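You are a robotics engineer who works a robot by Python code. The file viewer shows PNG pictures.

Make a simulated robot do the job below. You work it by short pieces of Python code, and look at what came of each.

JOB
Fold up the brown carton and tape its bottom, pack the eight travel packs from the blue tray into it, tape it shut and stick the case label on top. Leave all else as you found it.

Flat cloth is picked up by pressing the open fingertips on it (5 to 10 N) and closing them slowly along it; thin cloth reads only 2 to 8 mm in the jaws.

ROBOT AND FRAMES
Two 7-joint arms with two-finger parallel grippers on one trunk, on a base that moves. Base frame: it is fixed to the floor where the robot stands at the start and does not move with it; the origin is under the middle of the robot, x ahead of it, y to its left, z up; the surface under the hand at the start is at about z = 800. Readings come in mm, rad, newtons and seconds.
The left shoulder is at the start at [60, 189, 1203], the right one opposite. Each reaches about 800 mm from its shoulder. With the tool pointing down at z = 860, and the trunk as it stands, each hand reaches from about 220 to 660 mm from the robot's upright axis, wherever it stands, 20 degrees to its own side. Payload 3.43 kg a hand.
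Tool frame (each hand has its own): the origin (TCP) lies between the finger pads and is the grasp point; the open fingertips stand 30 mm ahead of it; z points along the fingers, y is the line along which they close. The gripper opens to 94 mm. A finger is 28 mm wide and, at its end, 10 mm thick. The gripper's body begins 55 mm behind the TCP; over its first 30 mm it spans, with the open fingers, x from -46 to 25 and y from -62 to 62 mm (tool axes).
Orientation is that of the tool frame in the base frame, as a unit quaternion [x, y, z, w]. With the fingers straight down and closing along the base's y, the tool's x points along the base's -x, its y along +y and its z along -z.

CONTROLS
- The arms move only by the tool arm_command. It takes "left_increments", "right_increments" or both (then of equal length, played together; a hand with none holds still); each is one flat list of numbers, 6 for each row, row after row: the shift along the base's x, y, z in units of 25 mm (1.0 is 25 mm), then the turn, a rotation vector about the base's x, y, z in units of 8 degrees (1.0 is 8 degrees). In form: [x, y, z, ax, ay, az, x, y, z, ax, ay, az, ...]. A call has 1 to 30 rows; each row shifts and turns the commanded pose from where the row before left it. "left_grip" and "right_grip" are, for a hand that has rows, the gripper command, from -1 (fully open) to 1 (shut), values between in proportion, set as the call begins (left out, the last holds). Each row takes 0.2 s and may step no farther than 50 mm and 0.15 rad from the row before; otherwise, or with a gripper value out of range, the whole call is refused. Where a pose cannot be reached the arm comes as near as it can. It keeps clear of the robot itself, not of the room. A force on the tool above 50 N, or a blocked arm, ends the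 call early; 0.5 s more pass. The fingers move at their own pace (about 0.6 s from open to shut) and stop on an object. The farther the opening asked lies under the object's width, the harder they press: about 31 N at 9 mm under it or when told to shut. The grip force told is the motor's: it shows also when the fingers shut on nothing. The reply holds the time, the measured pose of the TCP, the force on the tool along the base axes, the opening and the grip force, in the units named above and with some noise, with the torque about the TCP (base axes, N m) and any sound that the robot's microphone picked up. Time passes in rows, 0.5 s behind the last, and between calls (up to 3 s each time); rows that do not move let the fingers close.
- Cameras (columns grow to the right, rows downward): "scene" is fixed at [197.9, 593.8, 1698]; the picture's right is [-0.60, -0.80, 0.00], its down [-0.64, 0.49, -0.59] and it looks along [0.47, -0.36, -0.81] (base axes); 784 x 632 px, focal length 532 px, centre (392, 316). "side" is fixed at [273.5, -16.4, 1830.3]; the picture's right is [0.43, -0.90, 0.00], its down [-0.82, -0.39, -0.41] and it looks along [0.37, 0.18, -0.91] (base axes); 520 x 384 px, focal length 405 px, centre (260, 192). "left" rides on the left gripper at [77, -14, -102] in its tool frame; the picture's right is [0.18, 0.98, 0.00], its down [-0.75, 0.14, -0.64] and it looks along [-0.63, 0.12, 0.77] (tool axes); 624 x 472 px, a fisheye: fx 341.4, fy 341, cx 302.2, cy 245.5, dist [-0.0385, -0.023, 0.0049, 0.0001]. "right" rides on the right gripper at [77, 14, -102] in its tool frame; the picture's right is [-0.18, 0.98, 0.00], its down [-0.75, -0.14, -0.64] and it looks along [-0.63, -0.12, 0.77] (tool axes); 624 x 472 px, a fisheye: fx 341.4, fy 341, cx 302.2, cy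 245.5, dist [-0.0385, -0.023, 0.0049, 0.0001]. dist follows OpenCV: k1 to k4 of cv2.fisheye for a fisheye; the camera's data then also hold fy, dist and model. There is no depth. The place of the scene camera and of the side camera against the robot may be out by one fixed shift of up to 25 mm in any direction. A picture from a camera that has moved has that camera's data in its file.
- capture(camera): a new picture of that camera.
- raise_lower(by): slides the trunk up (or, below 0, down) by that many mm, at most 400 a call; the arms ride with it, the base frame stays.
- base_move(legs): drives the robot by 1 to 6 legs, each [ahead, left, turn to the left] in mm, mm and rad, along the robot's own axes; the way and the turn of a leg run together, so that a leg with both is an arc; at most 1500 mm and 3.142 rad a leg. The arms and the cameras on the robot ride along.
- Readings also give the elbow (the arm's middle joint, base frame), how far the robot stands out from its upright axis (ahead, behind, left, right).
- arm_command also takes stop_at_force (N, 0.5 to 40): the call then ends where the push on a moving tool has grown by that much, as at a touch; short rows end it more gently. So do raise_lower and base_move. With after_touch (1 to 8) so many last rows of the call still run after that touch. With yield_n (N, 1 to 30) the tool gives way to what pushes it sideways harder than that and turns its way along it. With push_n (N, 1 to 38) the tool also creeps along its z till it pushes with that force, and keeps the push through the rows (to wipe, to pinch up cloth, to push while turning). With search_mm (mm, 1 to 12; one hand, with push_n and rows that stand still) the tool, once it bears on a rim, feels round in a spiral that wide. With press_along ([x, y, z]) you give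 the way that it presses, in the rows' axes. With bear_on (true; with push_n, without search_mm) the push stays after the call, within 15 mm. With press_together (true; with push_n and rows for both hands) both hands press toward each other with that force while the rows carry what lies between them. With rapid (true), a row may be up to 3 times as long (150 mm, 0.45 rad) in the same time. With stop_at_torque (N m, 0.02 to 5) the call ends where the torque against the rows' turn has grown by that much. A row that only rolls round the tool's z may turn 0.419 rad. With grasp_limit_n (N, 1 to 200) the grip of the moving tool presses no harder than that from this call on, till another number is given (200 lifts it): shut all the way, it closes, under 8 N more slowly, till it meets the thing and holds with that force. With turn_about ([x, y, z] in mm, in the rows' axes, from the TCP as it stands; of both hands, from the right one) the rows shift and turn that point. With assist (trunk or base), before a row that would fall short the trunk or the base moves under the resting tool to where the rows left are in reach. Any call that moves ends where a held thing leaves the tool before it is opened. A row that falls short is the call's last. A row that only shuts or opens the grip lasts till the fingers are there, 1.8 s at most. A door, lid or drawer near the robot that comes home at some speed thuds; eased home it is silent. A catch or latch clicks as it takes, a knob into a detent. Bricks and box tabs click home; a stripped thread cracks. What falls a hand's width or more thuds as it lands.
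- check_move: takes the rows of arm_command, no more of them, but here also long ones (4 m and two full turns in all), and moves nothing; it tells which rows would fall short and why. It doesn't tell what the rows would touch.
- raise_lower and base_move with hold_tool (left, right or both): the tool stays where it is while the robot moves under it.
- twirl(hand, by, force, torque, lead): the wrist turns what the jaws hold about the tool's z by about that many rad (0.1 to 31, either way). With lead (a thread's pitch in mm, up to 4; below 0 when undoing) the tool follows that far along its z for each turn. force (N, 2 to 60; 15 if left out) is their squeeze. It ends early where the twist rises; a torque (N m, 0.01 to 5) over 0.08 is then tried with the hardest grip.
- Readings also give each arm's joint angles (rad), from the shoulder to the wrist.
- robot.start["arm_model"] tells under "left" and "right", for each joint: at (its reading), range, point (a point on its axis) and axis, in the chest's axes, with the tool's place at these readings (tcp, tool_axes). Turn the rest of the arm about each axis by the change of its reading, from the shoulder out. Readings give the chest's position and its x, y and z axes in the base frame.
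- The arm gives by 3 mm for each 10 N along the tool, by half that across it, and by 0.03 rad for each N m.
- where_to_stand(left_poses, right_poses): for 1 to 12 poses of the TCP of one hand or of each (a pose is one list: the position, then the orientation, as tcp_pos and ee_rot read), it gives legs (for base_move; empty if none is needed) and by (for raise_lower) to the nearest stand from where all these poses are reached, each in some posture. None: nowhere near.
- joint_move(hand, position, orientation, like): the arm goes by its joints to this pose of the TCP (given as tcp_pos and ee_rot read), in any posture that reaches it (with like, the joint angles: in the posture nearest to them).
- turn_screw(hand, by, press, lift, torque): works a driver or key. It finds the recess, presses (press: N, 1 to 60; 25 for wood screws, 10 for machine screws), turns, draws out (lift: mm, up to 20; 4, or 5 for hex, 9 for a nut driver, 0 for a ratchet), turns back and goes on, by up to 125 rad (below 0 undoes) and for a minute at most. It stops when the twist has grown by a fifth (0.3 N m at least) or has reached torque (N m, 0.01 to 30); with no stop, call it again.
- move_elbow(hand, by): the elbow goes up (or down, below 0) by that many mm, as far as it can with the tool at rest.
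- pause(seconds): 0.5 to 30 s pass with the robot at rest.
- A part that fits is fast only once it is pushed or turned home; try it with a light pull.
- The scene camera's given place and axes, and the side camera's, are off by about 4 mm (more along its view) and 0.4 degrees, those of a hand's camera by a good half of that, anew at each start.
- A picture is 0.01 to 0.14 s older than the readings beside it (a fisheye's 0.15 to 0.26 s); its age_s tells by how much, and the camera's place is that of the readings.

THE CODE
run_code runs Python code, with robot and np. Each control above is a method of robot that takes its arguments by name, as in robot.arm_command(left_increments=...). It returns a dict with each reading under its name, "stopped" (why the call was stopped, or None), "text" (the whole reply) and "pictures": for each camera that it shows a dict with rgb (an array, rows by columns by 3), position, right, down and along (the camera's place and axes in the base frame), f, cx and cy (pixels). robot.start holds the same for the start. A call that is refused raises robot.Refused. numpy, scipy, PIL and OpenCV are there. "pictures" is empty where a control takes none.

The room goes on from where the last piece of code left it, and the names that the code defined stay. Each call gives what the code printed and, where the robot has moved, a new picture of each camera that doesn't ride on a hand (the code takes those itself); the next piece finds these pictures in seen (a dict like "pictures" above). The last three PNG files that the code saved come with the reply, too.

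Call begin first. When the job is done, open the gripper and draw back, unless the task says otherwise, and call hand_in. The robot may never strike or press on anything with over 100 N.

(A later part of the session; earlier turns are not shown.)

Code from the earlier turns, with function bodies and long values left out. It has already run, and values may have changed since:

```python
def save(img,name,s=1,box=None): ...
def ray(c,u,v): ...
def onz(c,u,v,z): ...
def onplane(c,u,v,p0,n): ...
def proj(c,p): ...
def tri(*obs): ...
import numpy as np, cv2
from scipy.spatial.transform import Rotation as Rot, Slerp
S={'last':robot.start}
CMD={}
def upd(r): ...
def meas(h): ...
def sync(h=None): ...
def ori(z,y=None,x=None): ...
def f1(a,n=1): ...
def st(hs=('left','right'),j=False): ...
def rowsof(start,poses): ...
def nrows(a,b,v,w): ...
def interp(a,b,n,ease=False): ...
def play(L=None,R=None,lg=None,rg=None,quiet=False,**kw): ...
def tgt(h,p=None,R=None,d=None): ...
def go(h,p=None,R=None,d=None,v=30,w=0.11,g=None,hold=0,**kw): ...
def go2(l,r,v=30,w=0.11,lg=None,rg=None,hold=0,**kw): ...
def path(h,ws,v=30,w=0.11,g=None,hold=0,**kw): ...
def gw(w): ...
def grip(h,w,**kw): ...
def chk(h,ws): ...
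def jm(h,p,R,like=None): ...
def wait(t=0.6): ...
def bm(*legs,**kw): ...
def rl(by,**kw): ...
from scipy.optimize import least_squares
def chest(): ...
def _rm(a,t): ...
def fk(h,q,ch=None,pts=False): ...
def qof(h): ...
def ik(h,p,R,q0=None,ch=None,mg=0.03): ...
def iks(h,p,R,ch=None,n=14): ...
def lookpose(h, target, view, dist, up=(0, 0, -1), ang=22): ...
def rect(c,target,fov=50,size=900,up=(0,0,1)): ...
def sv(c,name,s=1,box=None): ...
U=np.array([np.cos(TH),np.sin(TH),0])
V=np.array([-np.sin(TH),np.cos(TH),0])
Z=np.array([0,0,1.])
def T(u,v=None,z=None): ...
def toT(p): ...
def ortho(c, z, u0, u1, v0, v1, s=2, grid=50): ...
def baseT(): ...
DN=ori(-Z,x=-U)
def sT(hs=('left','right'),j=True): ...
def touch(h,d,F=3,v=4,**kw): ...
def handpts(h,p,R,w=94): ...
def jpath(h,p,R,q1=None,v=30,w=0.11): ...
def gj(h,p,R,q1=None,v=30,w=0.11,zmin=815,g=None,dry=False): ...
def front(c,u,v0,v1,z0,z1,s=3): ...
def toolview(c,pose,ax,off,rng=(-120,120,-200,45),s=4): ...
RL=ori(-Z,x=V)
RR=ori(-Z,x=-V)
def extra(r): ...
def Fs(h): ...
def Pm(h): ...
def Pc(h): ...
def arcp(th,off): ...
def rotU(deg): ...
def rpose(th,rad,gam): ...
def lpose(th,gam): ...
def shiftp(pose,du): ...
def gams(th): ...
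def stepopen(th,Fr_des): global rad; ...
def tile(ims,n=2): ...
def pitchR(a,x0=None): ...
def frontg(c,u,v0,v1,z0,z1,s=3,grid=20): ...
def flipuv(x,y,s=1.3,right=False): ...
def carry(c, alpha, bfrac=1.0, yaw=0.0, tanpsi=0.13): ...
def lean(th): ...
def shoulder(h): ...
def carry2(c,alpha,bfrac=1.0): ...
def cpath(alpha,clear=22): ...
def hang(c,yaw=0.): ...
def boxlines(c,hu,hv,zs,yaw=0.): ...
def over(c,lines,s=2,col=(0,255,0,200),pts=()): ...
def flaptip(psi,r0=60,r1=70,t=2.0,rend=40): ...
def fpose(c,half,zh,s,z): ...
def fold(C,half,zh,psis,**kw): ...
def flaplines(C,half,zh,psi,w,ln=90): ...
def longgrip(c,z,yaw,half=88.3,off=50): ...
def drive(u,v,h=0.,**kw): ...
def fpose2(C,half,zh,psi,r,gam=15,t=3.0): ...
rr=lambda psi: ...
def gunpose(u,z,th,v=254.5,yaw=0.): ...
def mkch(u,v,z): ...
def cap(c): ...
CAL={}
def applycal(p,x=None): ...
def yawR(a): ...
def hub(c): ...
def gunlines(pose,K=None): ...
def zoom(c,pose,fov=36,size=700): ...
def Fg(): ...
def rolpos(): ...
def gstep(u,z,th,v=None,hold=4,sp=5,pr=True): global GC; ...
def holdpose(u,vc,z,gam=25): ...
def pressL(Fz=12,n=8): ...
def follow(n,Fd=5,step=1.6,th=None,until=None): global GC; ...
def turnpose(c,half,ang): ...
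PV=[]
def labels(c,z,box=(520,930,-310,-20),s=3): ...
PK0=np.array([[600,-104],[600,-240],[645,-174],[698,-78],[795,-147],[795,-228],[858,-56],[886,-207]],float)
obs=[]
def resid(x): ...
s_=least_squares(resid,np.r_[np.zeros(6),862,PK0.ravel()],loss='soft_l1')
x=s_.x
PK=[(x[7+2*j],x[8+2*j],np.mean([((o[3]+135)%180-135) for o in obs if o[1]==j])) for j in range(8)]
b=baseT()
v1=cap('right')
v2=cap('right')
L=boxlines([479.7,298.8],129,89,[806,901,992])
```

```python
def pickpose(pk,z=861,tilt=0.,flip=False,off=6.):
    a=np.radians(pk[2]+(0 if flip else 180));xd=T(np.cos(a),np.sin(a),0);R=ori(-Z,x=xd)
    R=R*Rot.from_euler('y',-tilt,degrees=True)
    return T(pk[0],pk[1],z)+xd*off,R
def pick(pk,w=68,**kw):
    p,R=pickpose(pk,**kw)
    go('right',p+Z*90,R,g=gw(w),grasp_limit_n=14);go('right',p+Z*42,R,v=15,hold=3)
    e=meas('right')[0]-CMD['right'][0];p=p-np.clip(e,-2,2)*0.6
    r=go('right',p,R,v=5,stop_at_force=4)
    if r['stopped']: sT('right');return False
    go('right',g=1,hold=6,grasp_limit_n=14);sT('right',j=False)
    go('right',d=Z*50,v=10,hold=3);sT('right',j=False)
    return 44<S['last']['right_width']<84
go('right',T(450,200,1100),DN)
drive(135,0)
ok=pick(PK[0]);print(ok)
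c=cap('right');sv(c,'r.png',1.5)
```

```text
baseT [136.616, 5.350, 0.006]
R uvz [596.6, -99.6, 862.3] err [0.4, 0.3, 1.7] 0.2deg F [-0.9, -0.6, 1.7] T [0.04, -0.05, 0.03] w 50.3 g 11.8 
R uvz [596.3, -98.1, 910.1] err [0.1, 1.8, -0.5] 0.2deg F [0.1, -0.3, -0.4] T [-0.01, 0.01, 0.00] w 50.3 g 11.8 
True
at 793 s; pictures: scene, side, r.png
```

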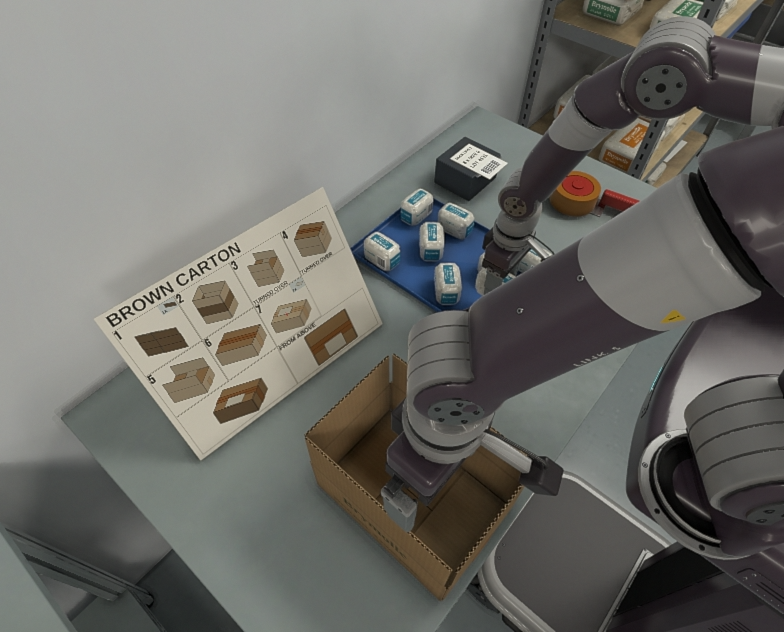

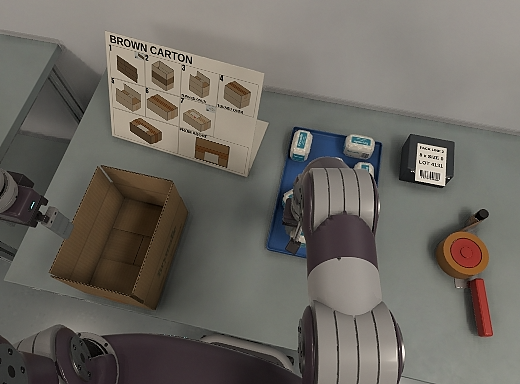

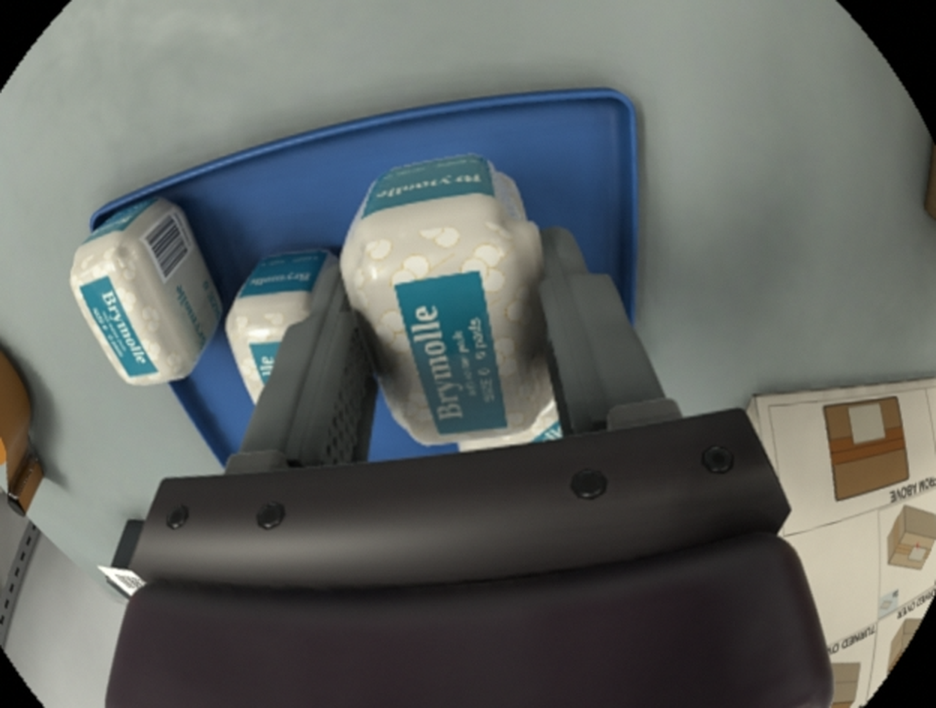

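```python
CC=np.array([479.7,298.7])
def place(du,side,ent=None,wopen=60,zent=882):
    R=RR if side>0 else RL;u=CC[0]+du;v=CC[1]+side*38.0
    ue=u if ent is None else CC[0]+ent
    go('right',T(ue,v-side*7,1075),R);go('right',T(ue,v-side*7,1000),R,v=15,hold=3)
    e=np.clip(meas('right')[0]-CMD['right'][0],-3,3)*0.7
    r=go('right',T(ue,v-side*7,zent)-e,R,v=5,stop_at_force=3.5)
    if r['stopped']: sT('right');return False
    go('right',T(u,v,zent)-e,R,v=6,hold=2);sT('right',j=False)
    r=go('right',T(u,v,856)-e,R,v=2.5,stop_at_force=3,quiet=True);sT('right',j=False)
    if Pm('right')[2]>869: return False
    go('right',g=gw(wopen),hold=4)
    go('right',d=Z*42,v=8)
    go('right',T(ue,v-side*7,CMD['right'][0][2]),R,v=10)
    return True
def tocarton():
    b=baseT();go('right',d=Z*(1080-CMD['right'][0][2]),v=25)
    go('right',T(b[0]+380,b[1]-60,1085),DN);drive(95,300)
tocarton()
ok=place(75,+1,ent=40);print(ok)
if ok: go('right',d=Z*70,v=15)
c=cap('right');sv(c,'r.png',1.5)
```

```text
baseT [99.847, 303.760, -0.005]
R uvz [553.6, 335.0, 881.5] err [-2.0, -2.4, -0.2] 0.4deg F [0.6, 0.2, -0.2] T [0.03, 0.00, -0.01] w 50.3 g 11.9 
R uvz [553.7, 335.6, 862.8] err [0.0, 0.0, 0.0] 0.0deg F [0.7, -0.1, 1.0] T [-0.01, -0.09, 0.06] w 50.3 g 11.8 
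True
at 820 s; pictures: scene, side, r.png
```

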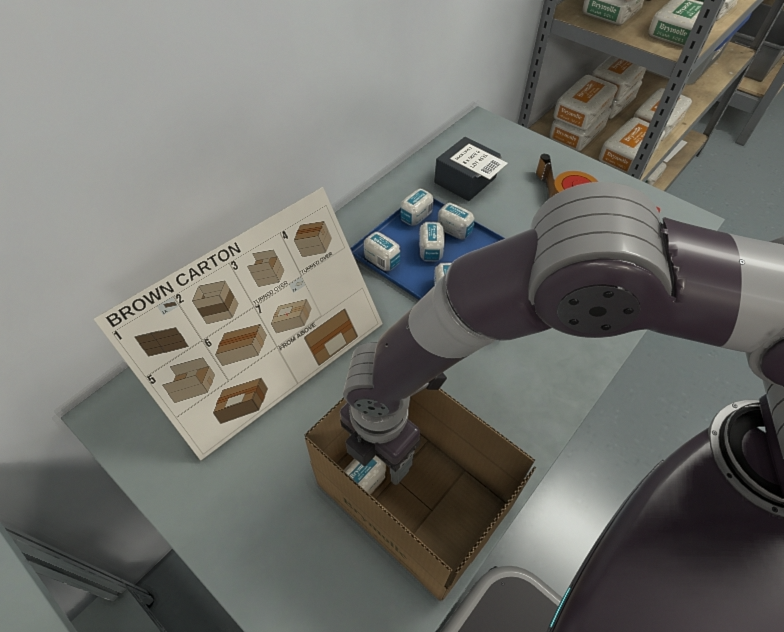

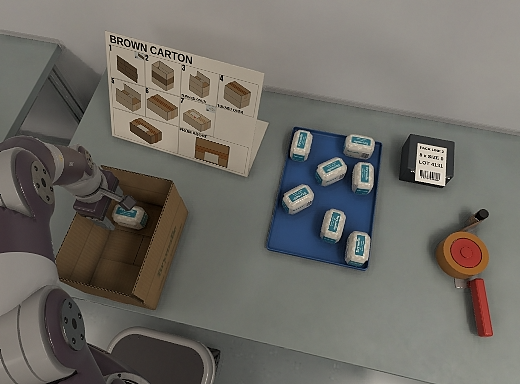

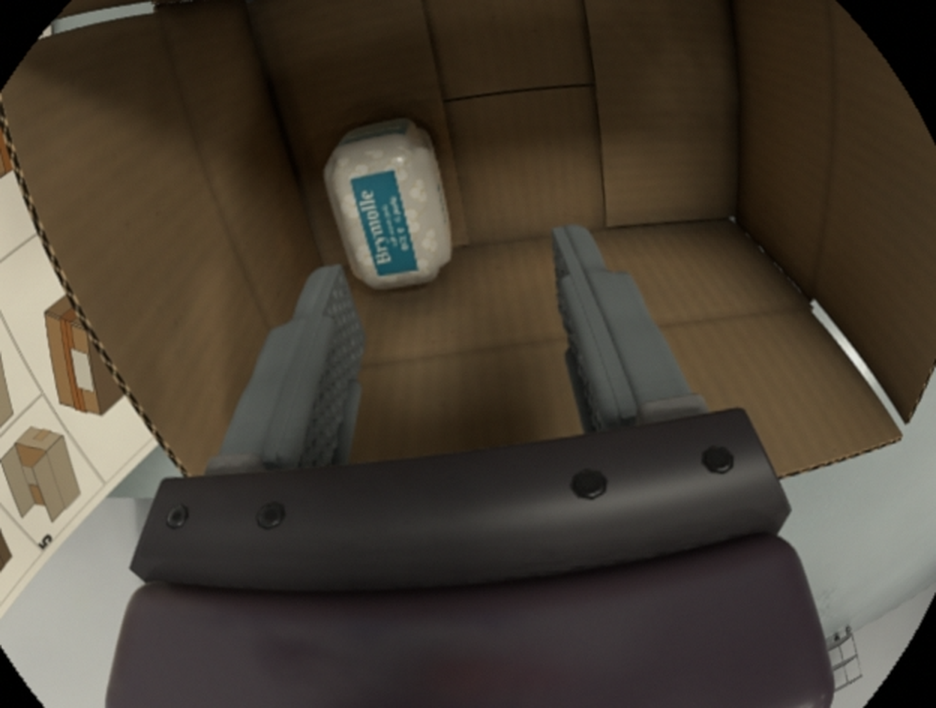

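```python
def nudge(end,side,start=22,stop=65.5):
    R=RR if side>0 else RL;v=CC[1]+side*36.5
    go('right',T(CC[0]+end*start,v-side*3,max(CMD['right'][0][2],905)),R,g=gw(3),v=15,hold=3)
    e=np.clip(meas('right')[0]-CMD['right'][0],-3,3)*0.7
    r=go('right',T(CC[0]+end*start,v,857)-e,R,v=5,stop_at_force=3)
    if r['stopped']: sT('right');return False
    go('right',T(CC[0]+end*stop,v,857)-e,R,v=3,stop_at_force=2.5,quiet=True);sT('right',j=False)
    go('right',d=-U*end*8,v=4);go('right',d=Z*55-V*side*4,v=12);return True
def inspect(name='a.png',side=1):
    R=RR if side>0 else RL
    go('right',T(CC[0],CC[1]+side*15,CMD['right'][0][2]),R,v=15);go('right',T(CC[0],CC[1],1040),R,g=-1,v=20,hold=3)
    c=cap('right');im=ortho(c,865,330,630,190,410,3,20);save(im,name)
    L=labels(c,865,(340,620,200,400));print('labels',[f1(l[:3]) for l in L]);return c
nudge(+1,+1)
c=inspect()
```

```text
R uvz [518.1, 334.9, 858.1] err [0.0, 0.0, 0.0] 0.0deg F [0.3, -0.2, -0.3] T [-0.00, -0.01, 0.01] w 3.2 g 0.0 
labels ['[560.6, 343.2, -87.7]']
at 834 s; pictures: scene, side, a.png
```

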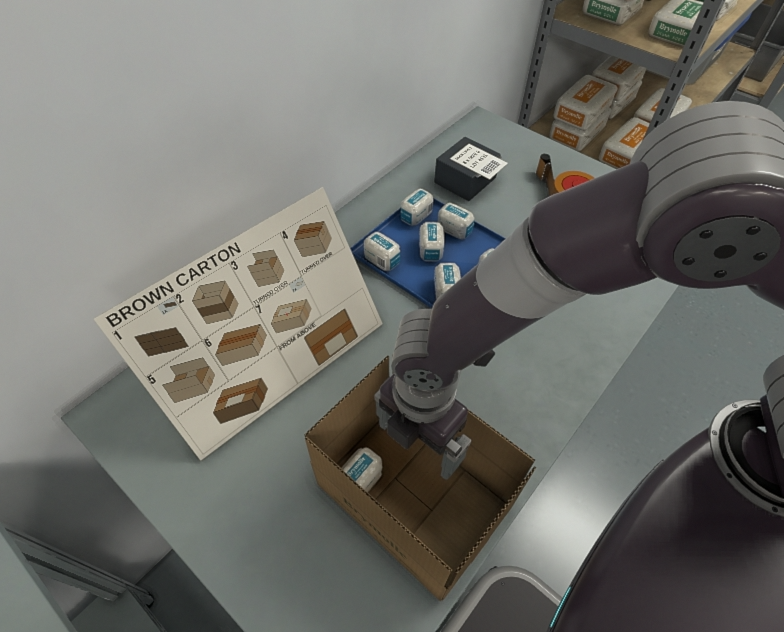

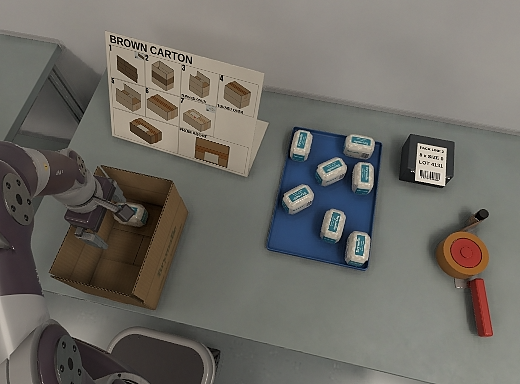

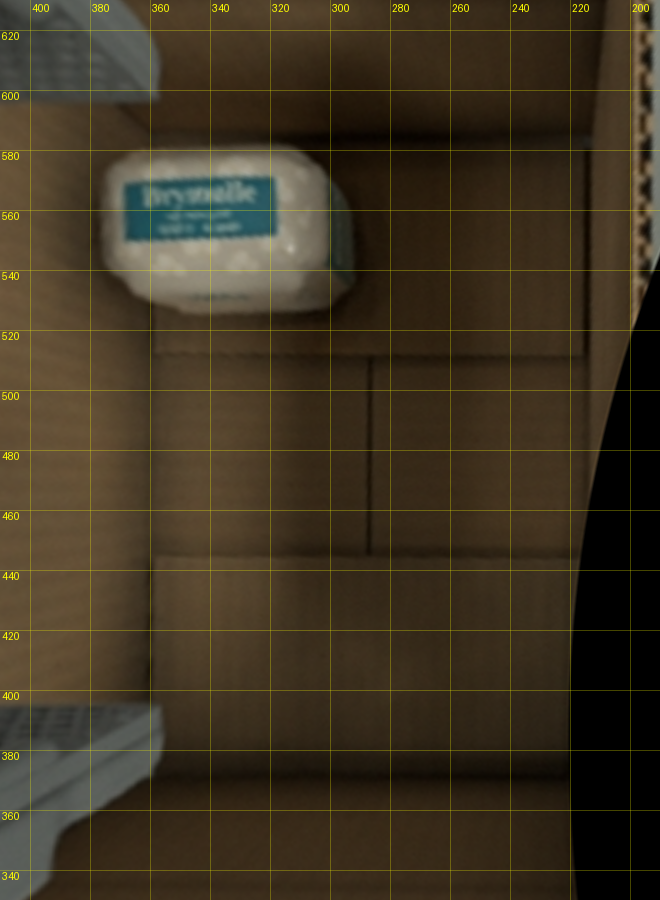

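```python
def nudge(end,side,start=22,stop=62):
    R=RR if side>0 else RL;v=CC[1]+side*37.5
    go('right',T(CC[0]+end*start,v-side*4,max(CMD['right'][0][2],905)),R,g=gw(3),v=15,hold=3)
    go('right',T(CC[0]+end*start,v-side*4,905),R,v=15,hold=2)
    e=np.clip(meas('right')[0]-CMD['right'][0],-3,3)*0.7
    r=go('right',T(CC[0]+end*start,v,857)-e,R,v=5,stop_at_force=4)
    if r['stopped']: sT('right');return False
    r=go('right',T(CC[0]+end*stop,v,858)-e,R,v=2,stop_at_force=6);sT('right',j=False)
    go('right',d=-U*end*8,v=4);go('right',d=Z*55-V*side*4,v=12);return True
nudge(+1,+1)
c=inspect()
```

```text
R uvz [541.8, 335.7, 857.7] err [0.7, 0.2, -0.2] 0.4deg F [-1.1, -0.2, 4.1] T [0.04, -0.06, 0.03] w 2.2 g 0.1 
labels ['[582.8, 342.3, -88.6]']
at 851 s; pictures: scene, side, a.png
```

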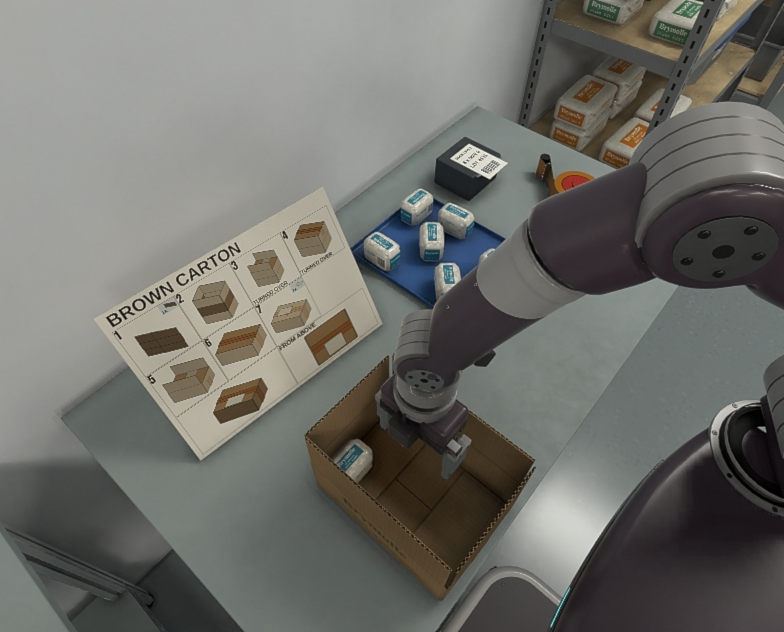

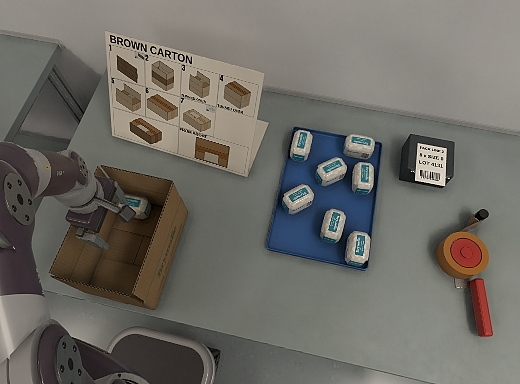

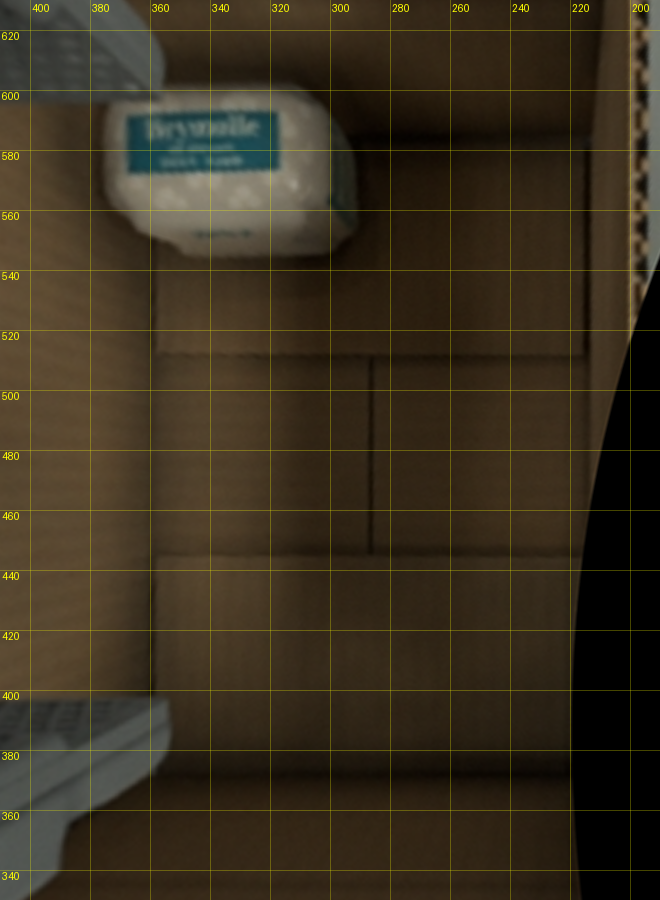

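```python
def totray(v=0,u=135):
    go('right',d=Z*max(0,1085-CMD['right'][0][2]),v=20)
    b=baseT();go('right',T(b[0]+380,b[1]-100,1090),DN);drive(u,v)
def nudge(end,side,start=22,stop=60.5):
    R=RR if side>0 else RL;v=CC[1]+side*37.5
    go('right',T(CC[0]+end*start,v-side*4,max(CMD['right'][0][2],905)),R,g=gw(3),v=15,hold=3)
    go('right',T(CC[0]+end*start,v-side*4,905),R,v=15,hold=2)
    e=np.clip(meas('right')[0]-CMD['right'][0],-3,3)*0.7
    r=go('right',T(CC[0]+end*start,v,859)-e,R,v=5,stop_at_force=4)
    if r['stopped']: sT('right');return False
    r=go('right',T(CC[0]+end*stop,v,861)-e,R,v=2,stop_at_force=6);sT('right',j=False)
    go('right',d=-U*end*6,v=4);go('right',d=Z*55-V*side*4,v=12);return True
totray()
if pick(PK[1]):
    tocarton()
    if place(-75,+1,ent=-40): nudge(-1,+1);c=inspect()
```

```text
baseT [136.389, -4.218, 0.002]
R uvz [593.9, -244.9, 861.0] err [-1.4, -1.1, 0.2] 0.3deg F [0.6, 1.0, 0.3] T [0.04, 0.02, -0.02] w 50.2 g 12.2 
R uvz [594.0, -245.4, 910.5] err [-1.3, -1.6, -0.3] 0.3deg F [-0.2, -0.5, -0.7] T [-0.00, -0.01, -0.02] w 50.2 g 12.1 
baseT [95.723, 309.767, 0.004]
R uvz [404.9, 337.0, 882.8] err [0.2, 0.6, -0.0] 0.4deg F [0.7, 0.1, -1.0] T [-0.02, 0.02, -0.02] w 50.2 g 12.1 
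R uvz [404.5, 336.8, 864.4] err [0.0, 0.0, 0.0] 0.0deg F [-0.8, -0.7, -0.8] T [-0.02, 0.04, -0.02] w 50.2 g 11.9 
R uvz [417.5, 335.4, 861.4] err [-0.9, -0.7, 0.1] 0.5deg F [0.8, 0.3, 2.2] T [-0.00, 0.03, -0.02] w 2.2 g 0.0 
labels ['[581.4, 341.9, -89.3]']
at 911 s; pictures: scene, side, a.png
```

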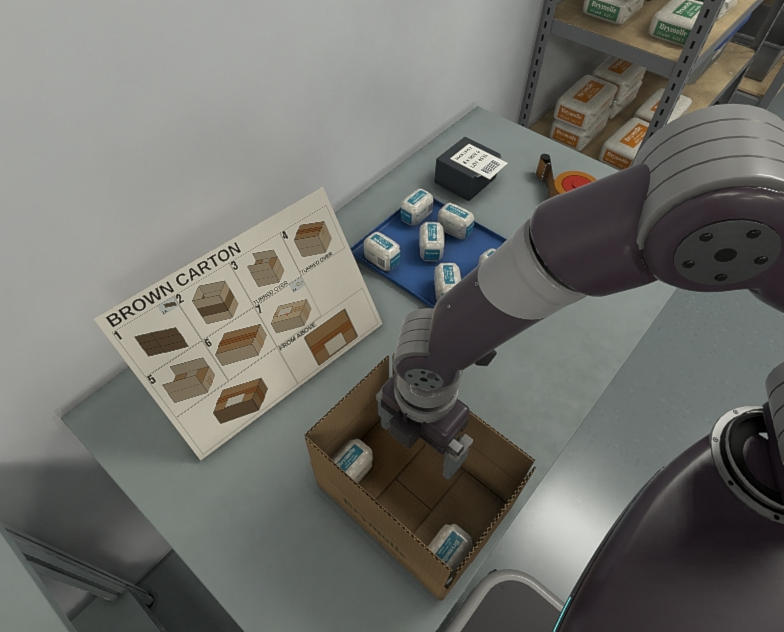

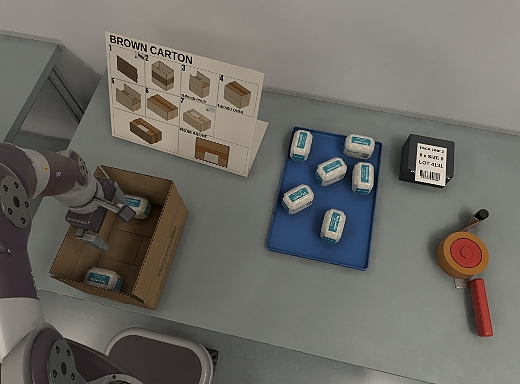

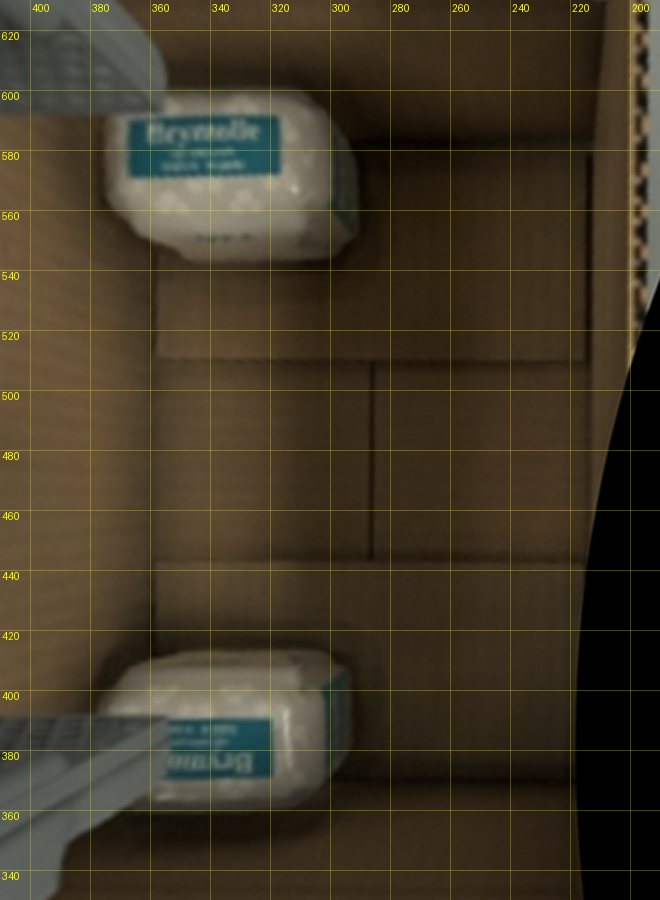

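```python
totray()
if pick(PK[2]):
    tocarton()
    if place(75,-1,ent=40) and nudge(+1,-1):
        totray()
        if pick(PK[3]):
            tocarton()
            if place(-75,-1,ent=-40): nudge(-1,-1);c=inspect(side=-1)
```

```text
baseT [132.535, -3.589, -0.004]
R uvz [638.3, -174.7, 861.1] err [-2.0, -0.6, -0.9] 0.1deg F [-0.0, 0.3, 0.3] T [-0.00, -0.01, 0.00] w 50.1 g 12.2 
R uvz [639.3, -173.6, 911.8] err [-1.0, 0.5, -0.2] 0.2deg F [0.3, 0.9, -0.7] T [0.05, 0.01, 0.01] w 50.1 g 12.4 
baseT [92.929, 297.787, 0.002]
R uvz [554.7, 261.2, 881.9] err [-0.0, 0.6, 0.1] 0.5deg F [-0.3, 0.3, 0.3] T [0.01, 0.04, 0.03] w 50.1 g 11.7 
R uvz [555.0, 261.1, 864.2] err [0.0, 0.0, 0.0] 0.0deg F [0.1, -0.7, -0.3] T [-0.02, -0.01, -0.01] w 50.1 g 11.6 
R uvz [541.2, 262.0, 861.1] err [0.8, 0.1, -0.4] 0.5deg F [-2.1, -0.5, 2.5] T [0.01, -0.05, -0.01] w 3.4 g 0.0 
baseT [132.381, 8.005, 0.000]
R uvz [695.3, -69.5, 860.2] err [0.8, 0.1, -0.4] 0.3deg F [-0.2, -0.4, 0.6] T [-0.01, 0.01, -0.01] w 50.3 g 15.5 
R uvz [695.3, -71.4, 910.4] err [0.8, -1.9, -0.2] 0.3deg F [-0.1, -0.2, 0.2] T [0.01, 0.01, -0.01] w 50.3 g 14.5 
baseT [98.878, 293.125, -0.005]
R uvz [405.3, 260.2, 880.8] err [-0.3, -0.0, -0.4] 0.3deg F [0.0, 1.1, 0.7] T [-0.03, -0.01, 0.03] w 50.3 g 15.5 
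R uvz [403.9, 260.9, 863.3] err [0.0, 0.0, 0.0] 0.0deg F [0.1, 0.7, 0.3] T [-0.01, 0.02, 0.00] w 50.3 g 14.7 
R uvz [419.0, 261.5, 861.5] err [0.2, -0.4, 0.6] 0.3deg F [0.2, 0.7, 2.1] T [-0.02, 0.01, 0.00] w 3.0 g 0.1 
labels ['[380.5, 342.6, -89.4]', '[581.1, 340.7, -88.8]']
at 1026 s; pictures: scene, side, a.png
```

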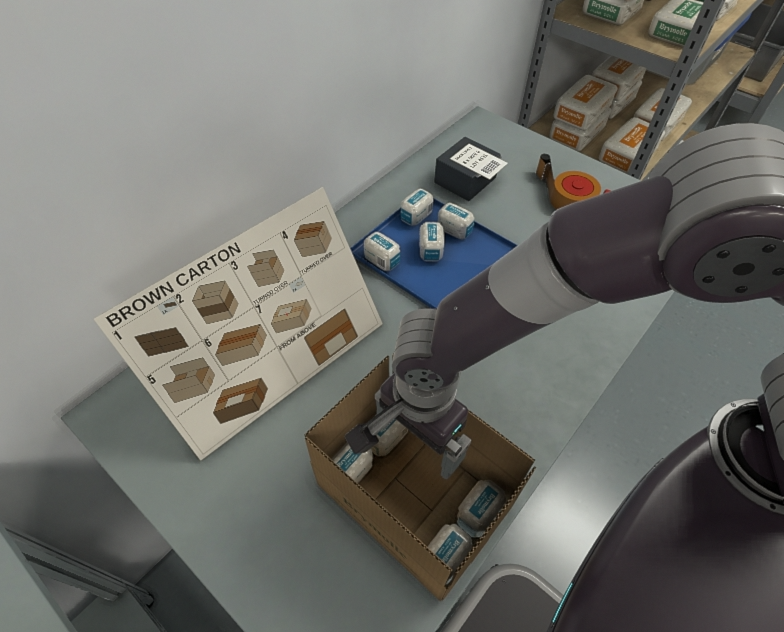

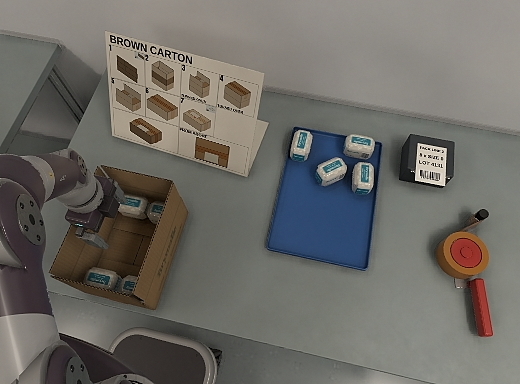

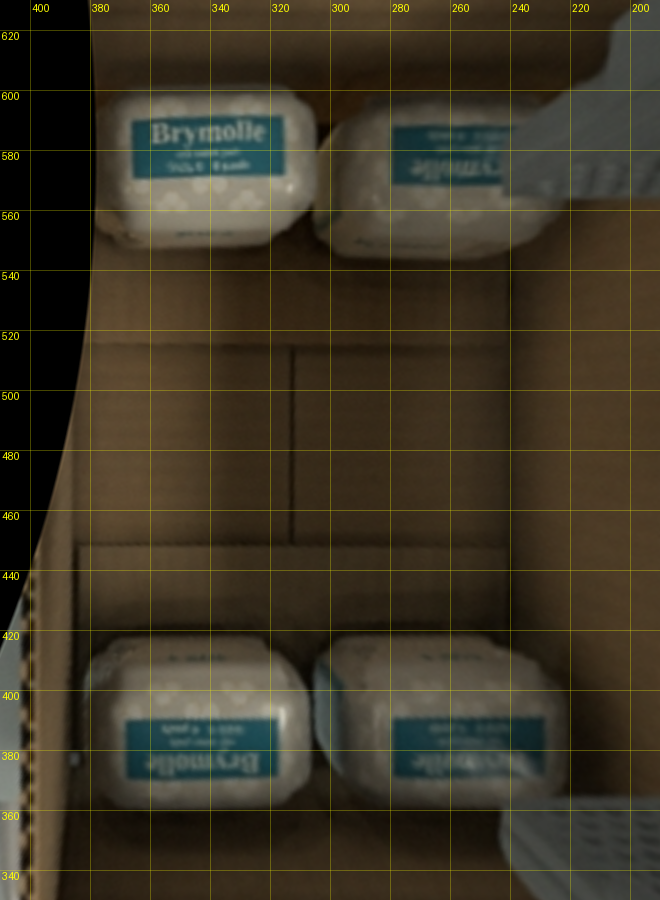

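```python
totray(20,150)
jobs=[(PK[4],20,68,(600,-100,0)),(PK[5],14,68,(600,-225,0)),(PK[6],24,68,(700,-100,0)),((PK[7][0],PK[7][1],PK[7][2]+90),30,92,(700,-215,0))]
for pk,t,w,dst in jobs:
    for dz in(0,90):
        p,R=pickpose(pk,tilt=t,off=4 if w>80 else 6);q,e=ik('right',p+Z*dz,R);print(f1(pk),t,dz,f1(q,2),round(e,1))
go('right',T(720,-170,990),pitchR(15),g=-1);wait(0.6);c=cap('right');print([f1(l) for l in labels(c,862.9)])
```

```text
baseT [153.647, 22.130, -0.006]
[798.3, -145.7, -49.9] 20 0 [-0.15, 1.56, 0.15, 0.52, -0.43, 0.77, 1.31] 0.0
[798.3, -145.7, -49.9] 20 90 [-0.15, 1.20, 0.32, 0.69, -0.42, 0.79, 1.30] 0.0
[797.2, -231.7, 5.2] 14 0 [0.13, 1.46, 0.21, 0.63, 0.09, 0.60, -0.29] 0.0
[797.2, -231.7, 5.2] 14 90 [0.13, 1.14, 0.34, 0.78, 0.09, 0.65, -0.28] 0.0
[859.9, -52.7, -0.6] 24 0 [-0.21, 1.91, -0.22, 0.34, -0.14, 0.68, 0.30] 11.3
[859.9, -52.7, -0.6] 24 90 [-0.21, 1.47, 0.06, 0.53, -0.14, 0.68, 0.30] 0.0
[893.4, -209.0, 1.1] 30 0 [0.07, 1.92, -0.22, 0.34, 0.09, 0.54, -0.15] 19.7
[893.4, -209.0, 1.1] 30 90 [0.07, 1.62, -0.06, 0.43, 0.08, 0.63, -0.14] 0.0
['[798.6, -146.1, -49.7, 51.2, 20.3]', '[797.5, -232.5, 5.5, 51.2, 20.5]', '[893.2, -209.7, -89.0, 50.9, 20.9]']
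at 1037 s; pictures: scene, side
```

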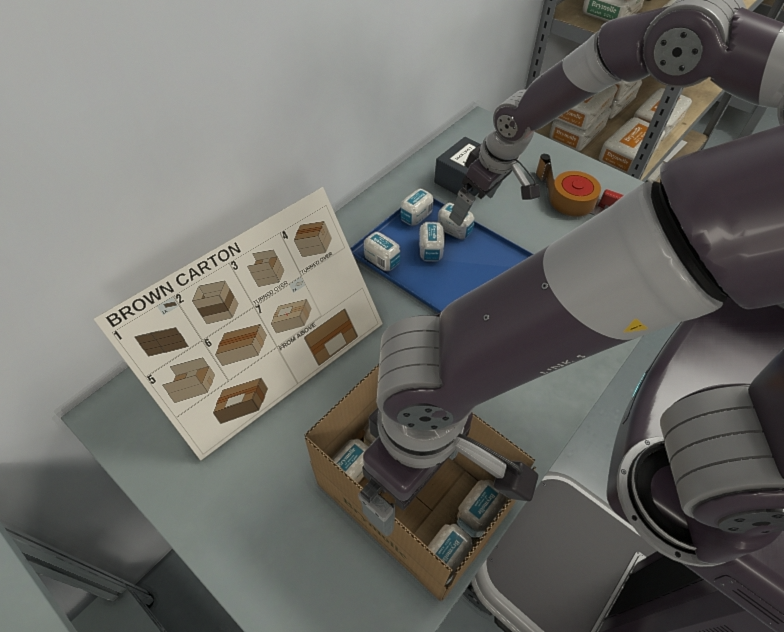

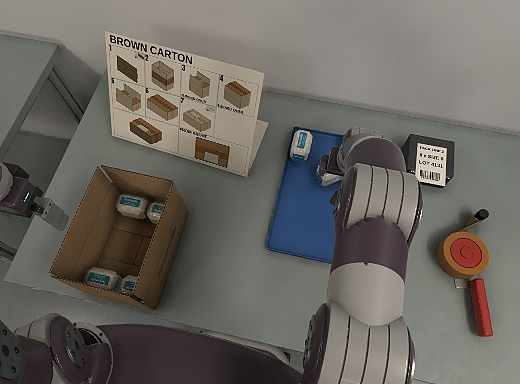

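```python
def trunk(z):
    dz=z-chest()[0][2]
    if abs(dz)>8: upd(robot.raise_lower(by=float(dz)));wait(0.6);sync()
def bringnear(pk,t,w):
    off=(4 if w>80 else 6)
    if not pick(pk,w=w,tilt=t,off=off,z=863): return None
    dst=(660,baseT()[1]-189,0);p,R=pickpose(dst,tilt=t,off=off,z=863)
    go('right',d=Z*30,v=15);go('right',p+Z*80,R,v=20,w=0.08);go('right',p+Z*10,R,v=12,hold=2)
    r=go('right',p-Z*8,R,v=2.5,stop_at_force=3,quiet=True);sT('right')
    go('right',g=gw(w),hold=4);go('right',d=Z*60,v=12)
    go('right',T(650,dst[1],985),DN,g=-1,hold=3);c=cap('right');L=labels(c,862.9,(580,740,dst[1]-80,dst[1]+80));print('now',[f1(l) for l in L])
    L=[l for l in L if np.hypot(l[0]-660,l[1]-dst[1])<30]
    return L[0][:3] if L else None
trunk(1180)
pk=bringnear(PK[4],20,68)
if pk is not None: ok=pick(pk);print(ok)
sv(cap('right'),'r.png',1.2)
```

```text
R uvz [794.3, -142.2, 862.4] err [-0.1, -0.8, -1.4] 0.2deg F [0.2, 0.4, -0.5] T [-0.04, 0.01, 0.00] w 50.3 g 12.0 
R uvz [794.2, -141.6, 911.7] err [-0.2, -0.3, -2.1] 0.2deg F [-0.1, 0.3, -0.1] T [-0.02, -0.01, 0.02] w 50.3 g 12.1 
R uvz [653.7, -167.4, 863.2] err [0.0, 0.0, 0.0] 0.0deg F [1.1, 0.5, -0.4] T [0.00, 0.00, 0.03] w 50.3 g 11.4 q [-0.00, 0.66, 0.71, 1.47, 0.00, -0.05, 0.00]
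now ['[661.8, -167.2, 0.0, 51.0, 20.0]']
R uvz [655.5, -165.9, 860.8] err [-0.1, 1.5, -0.4] 0.4deg F [0.8, 0.1, 2.1] T [-0.01, -0.07, 0.00] w 50.1 g 12.2 
R uvz [655.5, -166.3, 912.8] err [-0.1, 1.1, 1.6] 0.3deg F [0.4, 0.6, -0.7] T [0.01, -0.01, 0.03] w 50.1 g 12.2 
True
at 1070 s; pictures: scene, side, r.png
```

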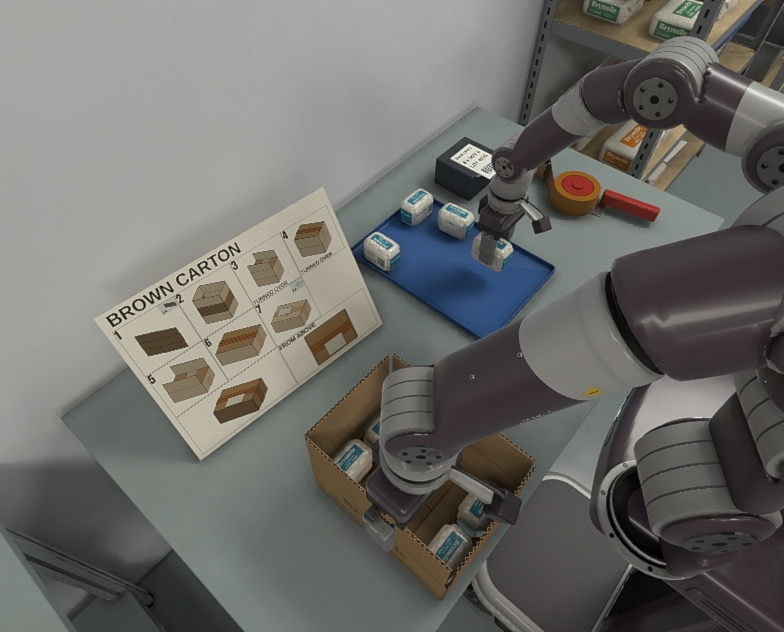

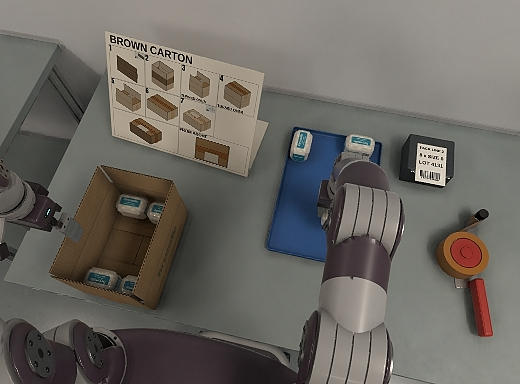

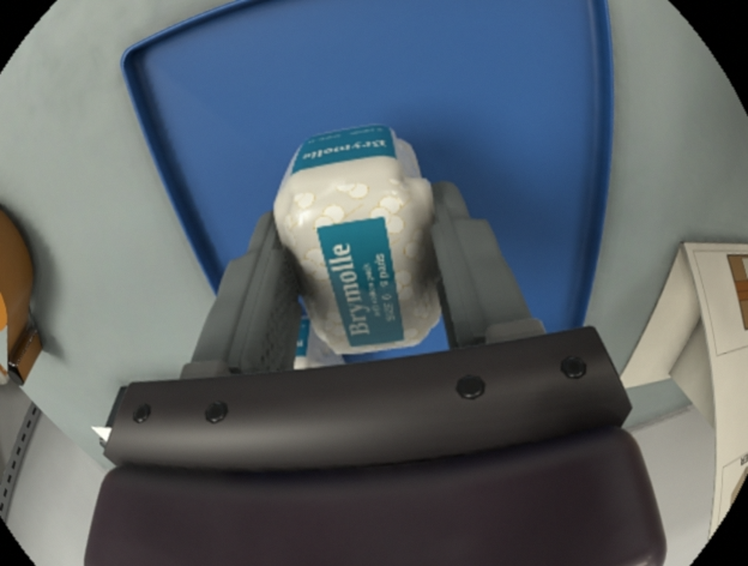

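```python
def tocarton():
    go('right',d=Z*(1010-CMD['right'][0][2]),v=25);trunk(1250)
    b=baseT();go('right',T(b[0]+380,b[1]-60,1085),DN);drive(95,300)
tocarton()
if place(28,+1,ent=18,wopen=57): nudge(+1,+1,start=-25,stop=6);c=inspect()
```

```text
baseT [92.947, 300.239, 0.007]
R uvz [508.0, 337.5, 881.4] err [-0.3, 1.2, -1.2] 0.2deg F [0.7, 0.0, -0.9] T [-0.01, 0.01, -0.07] w 50.1 g 12.0 
R uvz [508.0, 337.9, 865.6] err [0.0, 0.0, 0.0] 0.0deg F [-0.3, -0.0, -0.4] T [0.06, -0.03, -0.02] w 50.1 g 11.9 
  STOPPED: stopped in row 14 (right hand): the force on the tool changed by as much as was asked; the commanded pose now lies on the row's line, as far along as the tool got
R uvz [478.0, 335.0, 860.4] err [0.0, 0.0, 0.0] 0.0deg F [-1.0, 0.2, 1.2] T [-0.00, -0.05, 0.02] w 3.8 g 0.1 
labels ['[508.8, 342.2, -90.0]', '[577.9, 254.3, -89.5]', '[580.6, 340.4, -88.8]']
at 1110 s; pictures: scene, side, a.png
```

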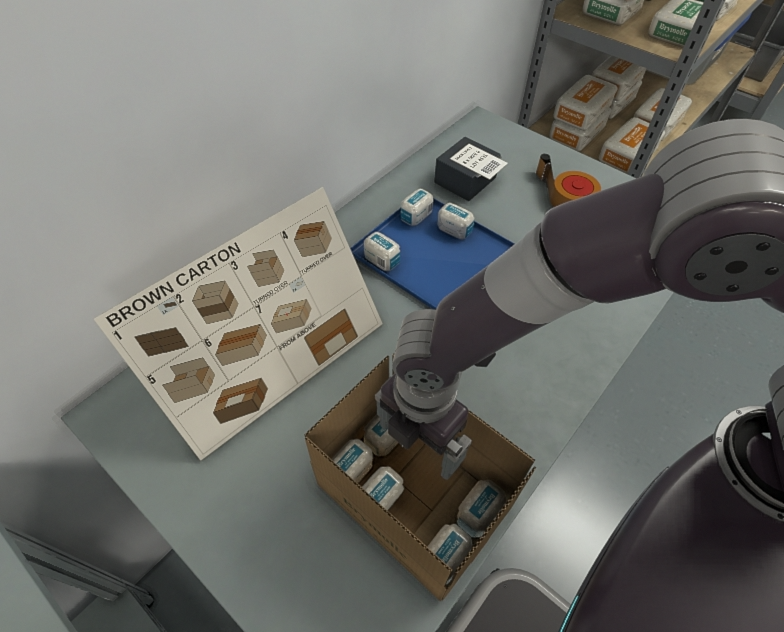

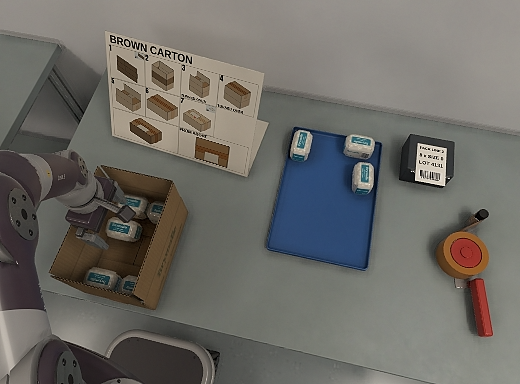

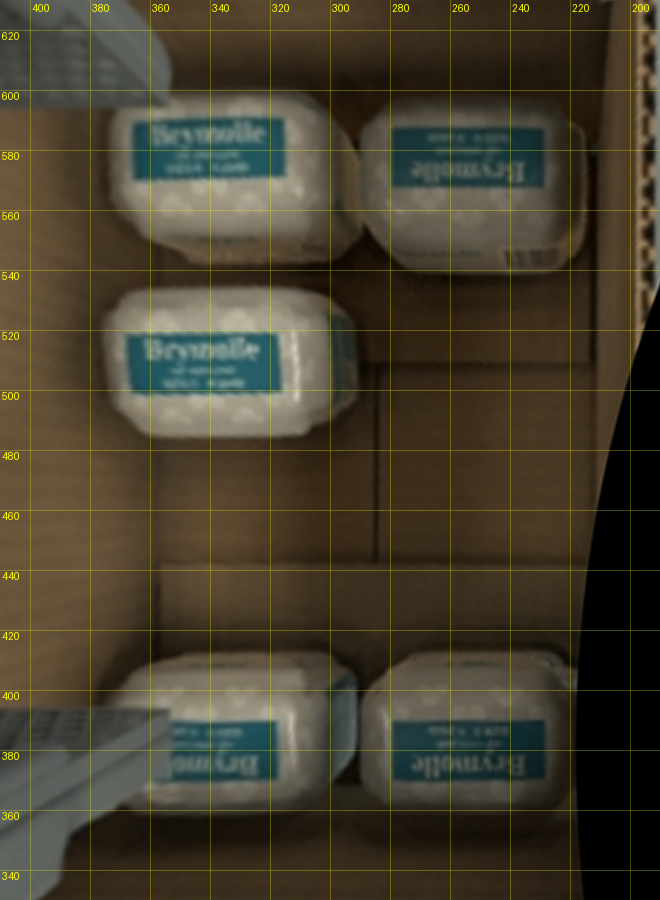

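```python
def nudge2(side,c0,c1,end=1):
    R=RR if side>0 else RL;v=CC[1]+side*37.5
    go('right',T(c0-end*12,v-side*4,max(CMD['right'][0][2],905)),R,g=gw(3),v=15,hold=3)
    go('right',T(c0-end*12,v-side*4,905),R,v=15,hold=2)
    e=np.clip(meas('right')[0]-CMD['right'][0],-3,3)*0.7
    r=go('right',T(c0-end*12,v,852)-e,R,v=5,stop_at_force=4)
    if r['stopped']: sT('right');return False
    go('right',T(c0,v,853)-e,R,v=3,stop_at_force=6)
    r=go('right',T(c1,v,863)-e,R,v=2,stop_at_force=6);sT('right',j=False)
    go('right',d=-U*end*6,v=4);go('right',d=Z*55-V*side*4,v=12);return True
nudge2(+1,468,488);c=inspect()
```

```text
R uvz [488.3, 336.5, 861.3] err [0.0, 1.3, -1.8] 0.3deg F [-0.5, 0.6, 1.0] T [-0.01, -0.04, 0.02] w 3.7 g 0.1 
labels ['[526.8, 344.8, -90.0]', '[582.2, 342.0, -90.0]']
at 1126 s; pictures: scene, side, a.png
```

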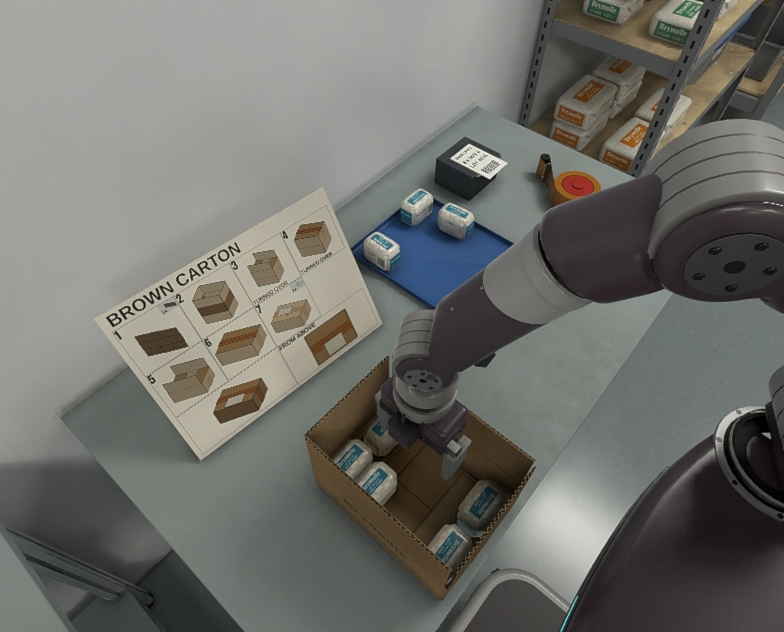

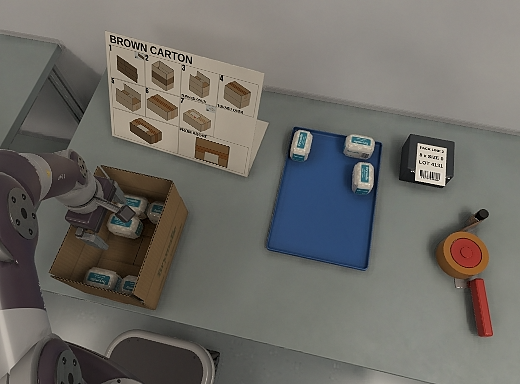

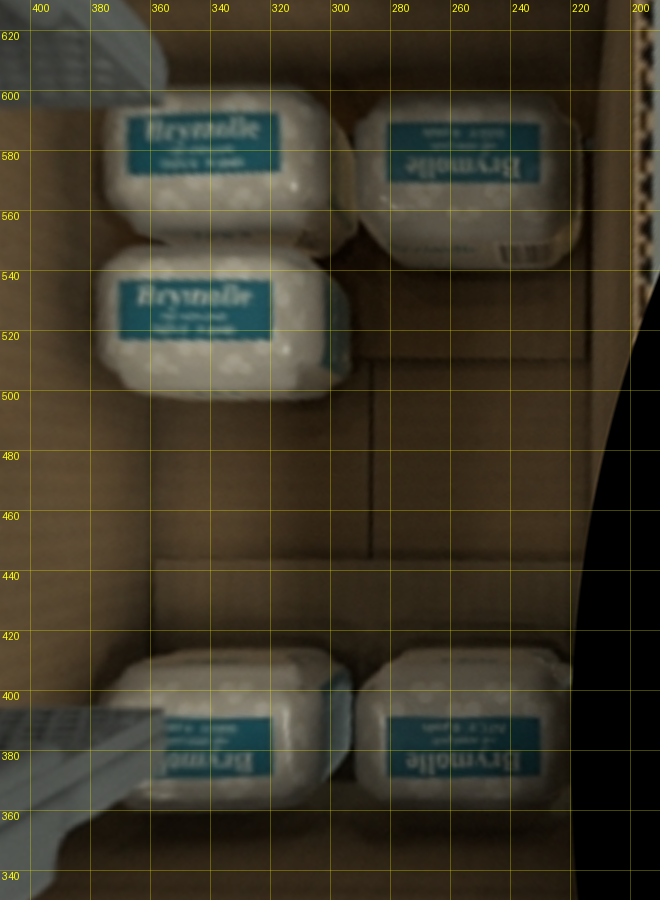

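```python
import inspect as _ins
print(PK)
print(baseT())
```

```text
[(np.float64(601.7467475517852), np.float64(-99.62116168499517), np.float64(1.7086156209309848)), (np.float64(600.6478371096636), np.float64(-244.85388777785656), np.float64(0.286773681640625)), (np.float64(645.4351597439469), np.float64(-175.34846522041826), np.float64(-4.685748672485351)), (np.float64(699.0294149675836), np.float64(-74.46613505730362), np.float64(-47.704110463460275)), (np.float64(798.3145267383607), np.float64(-145.7053004934324), np.float64(-49.889563242594384)), (np.float64(797.2221803550941), np.float64(-231.74792954522727), np.float64(5.190631866455074)), (np.float64(859.8831765461055), np.float64(-52.68829333994608), np.float64(-0.5508530735969543)), (np.float64(893.3656847557883), np.float64(-209.03022059523192), np.float64(-88.9359614054362))]
[ 92.9 300.2   0. ]
at 1126 s; pictures: none, as the robot has not moved
```

```python
totray(20,150); trunk(1180)
pk=bringnear(PK[5],14,68); print(pk)
if pk is not None:
    ok=pick(pk); print(ok)
c=cap('right'); save(c['rgb'],'a.png')
```

```text
baseT [146.609, 19.866, -0.001]
R uvz [791.4, -232.0, 863.8] err [1.2, -0.1, -0.4] 0.3deg F [0.9, -0.2, 0.1] T [0.04, -0.04, -0.02] w 50.3 g 12.1 
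R uvz [791.5, -231.9, 915.1] err [1.2, 0.0, 0.9] 0.4deg F [0.3, -0.5, -0.2] T [0.00, 0.00, -0.01] w 50.3 g 12.2 
R uvz [656.5, -168.3, 864.4] err [0.0, 0.0, 0.0] 0.0deg F [-0.5, 0.1, -0.6] T [0.03, 0.01, -0.01] w 50.3 g 12.1 q [-0.00, 0.68, 0.71, 1.34, -0.01, 0.17, 0.01]
now ['[661.7, -167.5, 0.0, 50.7, 19.7]']
(661.6666666666666, np.float64(-167.53577652549671), np.float64(0.0))
R uvz [656.4, -167.8, 861.1] err [-0.2, -1.3, 0.5] 0.4deg F [0.2, -0.6, 0.2] T [0.03, 0.01, -0.01] w 50.2 g 12.3 
R uvz [655.0, -168.2, 910.1] err [-1.5, -1.7, -0.5] 0.4deg F [-0.5, 0.2, 0.4] T [-0.02, 0.00, 0.04] w 50.2 g 12.1 
True
at 1166 s; pictures: scene, side, a.png
```

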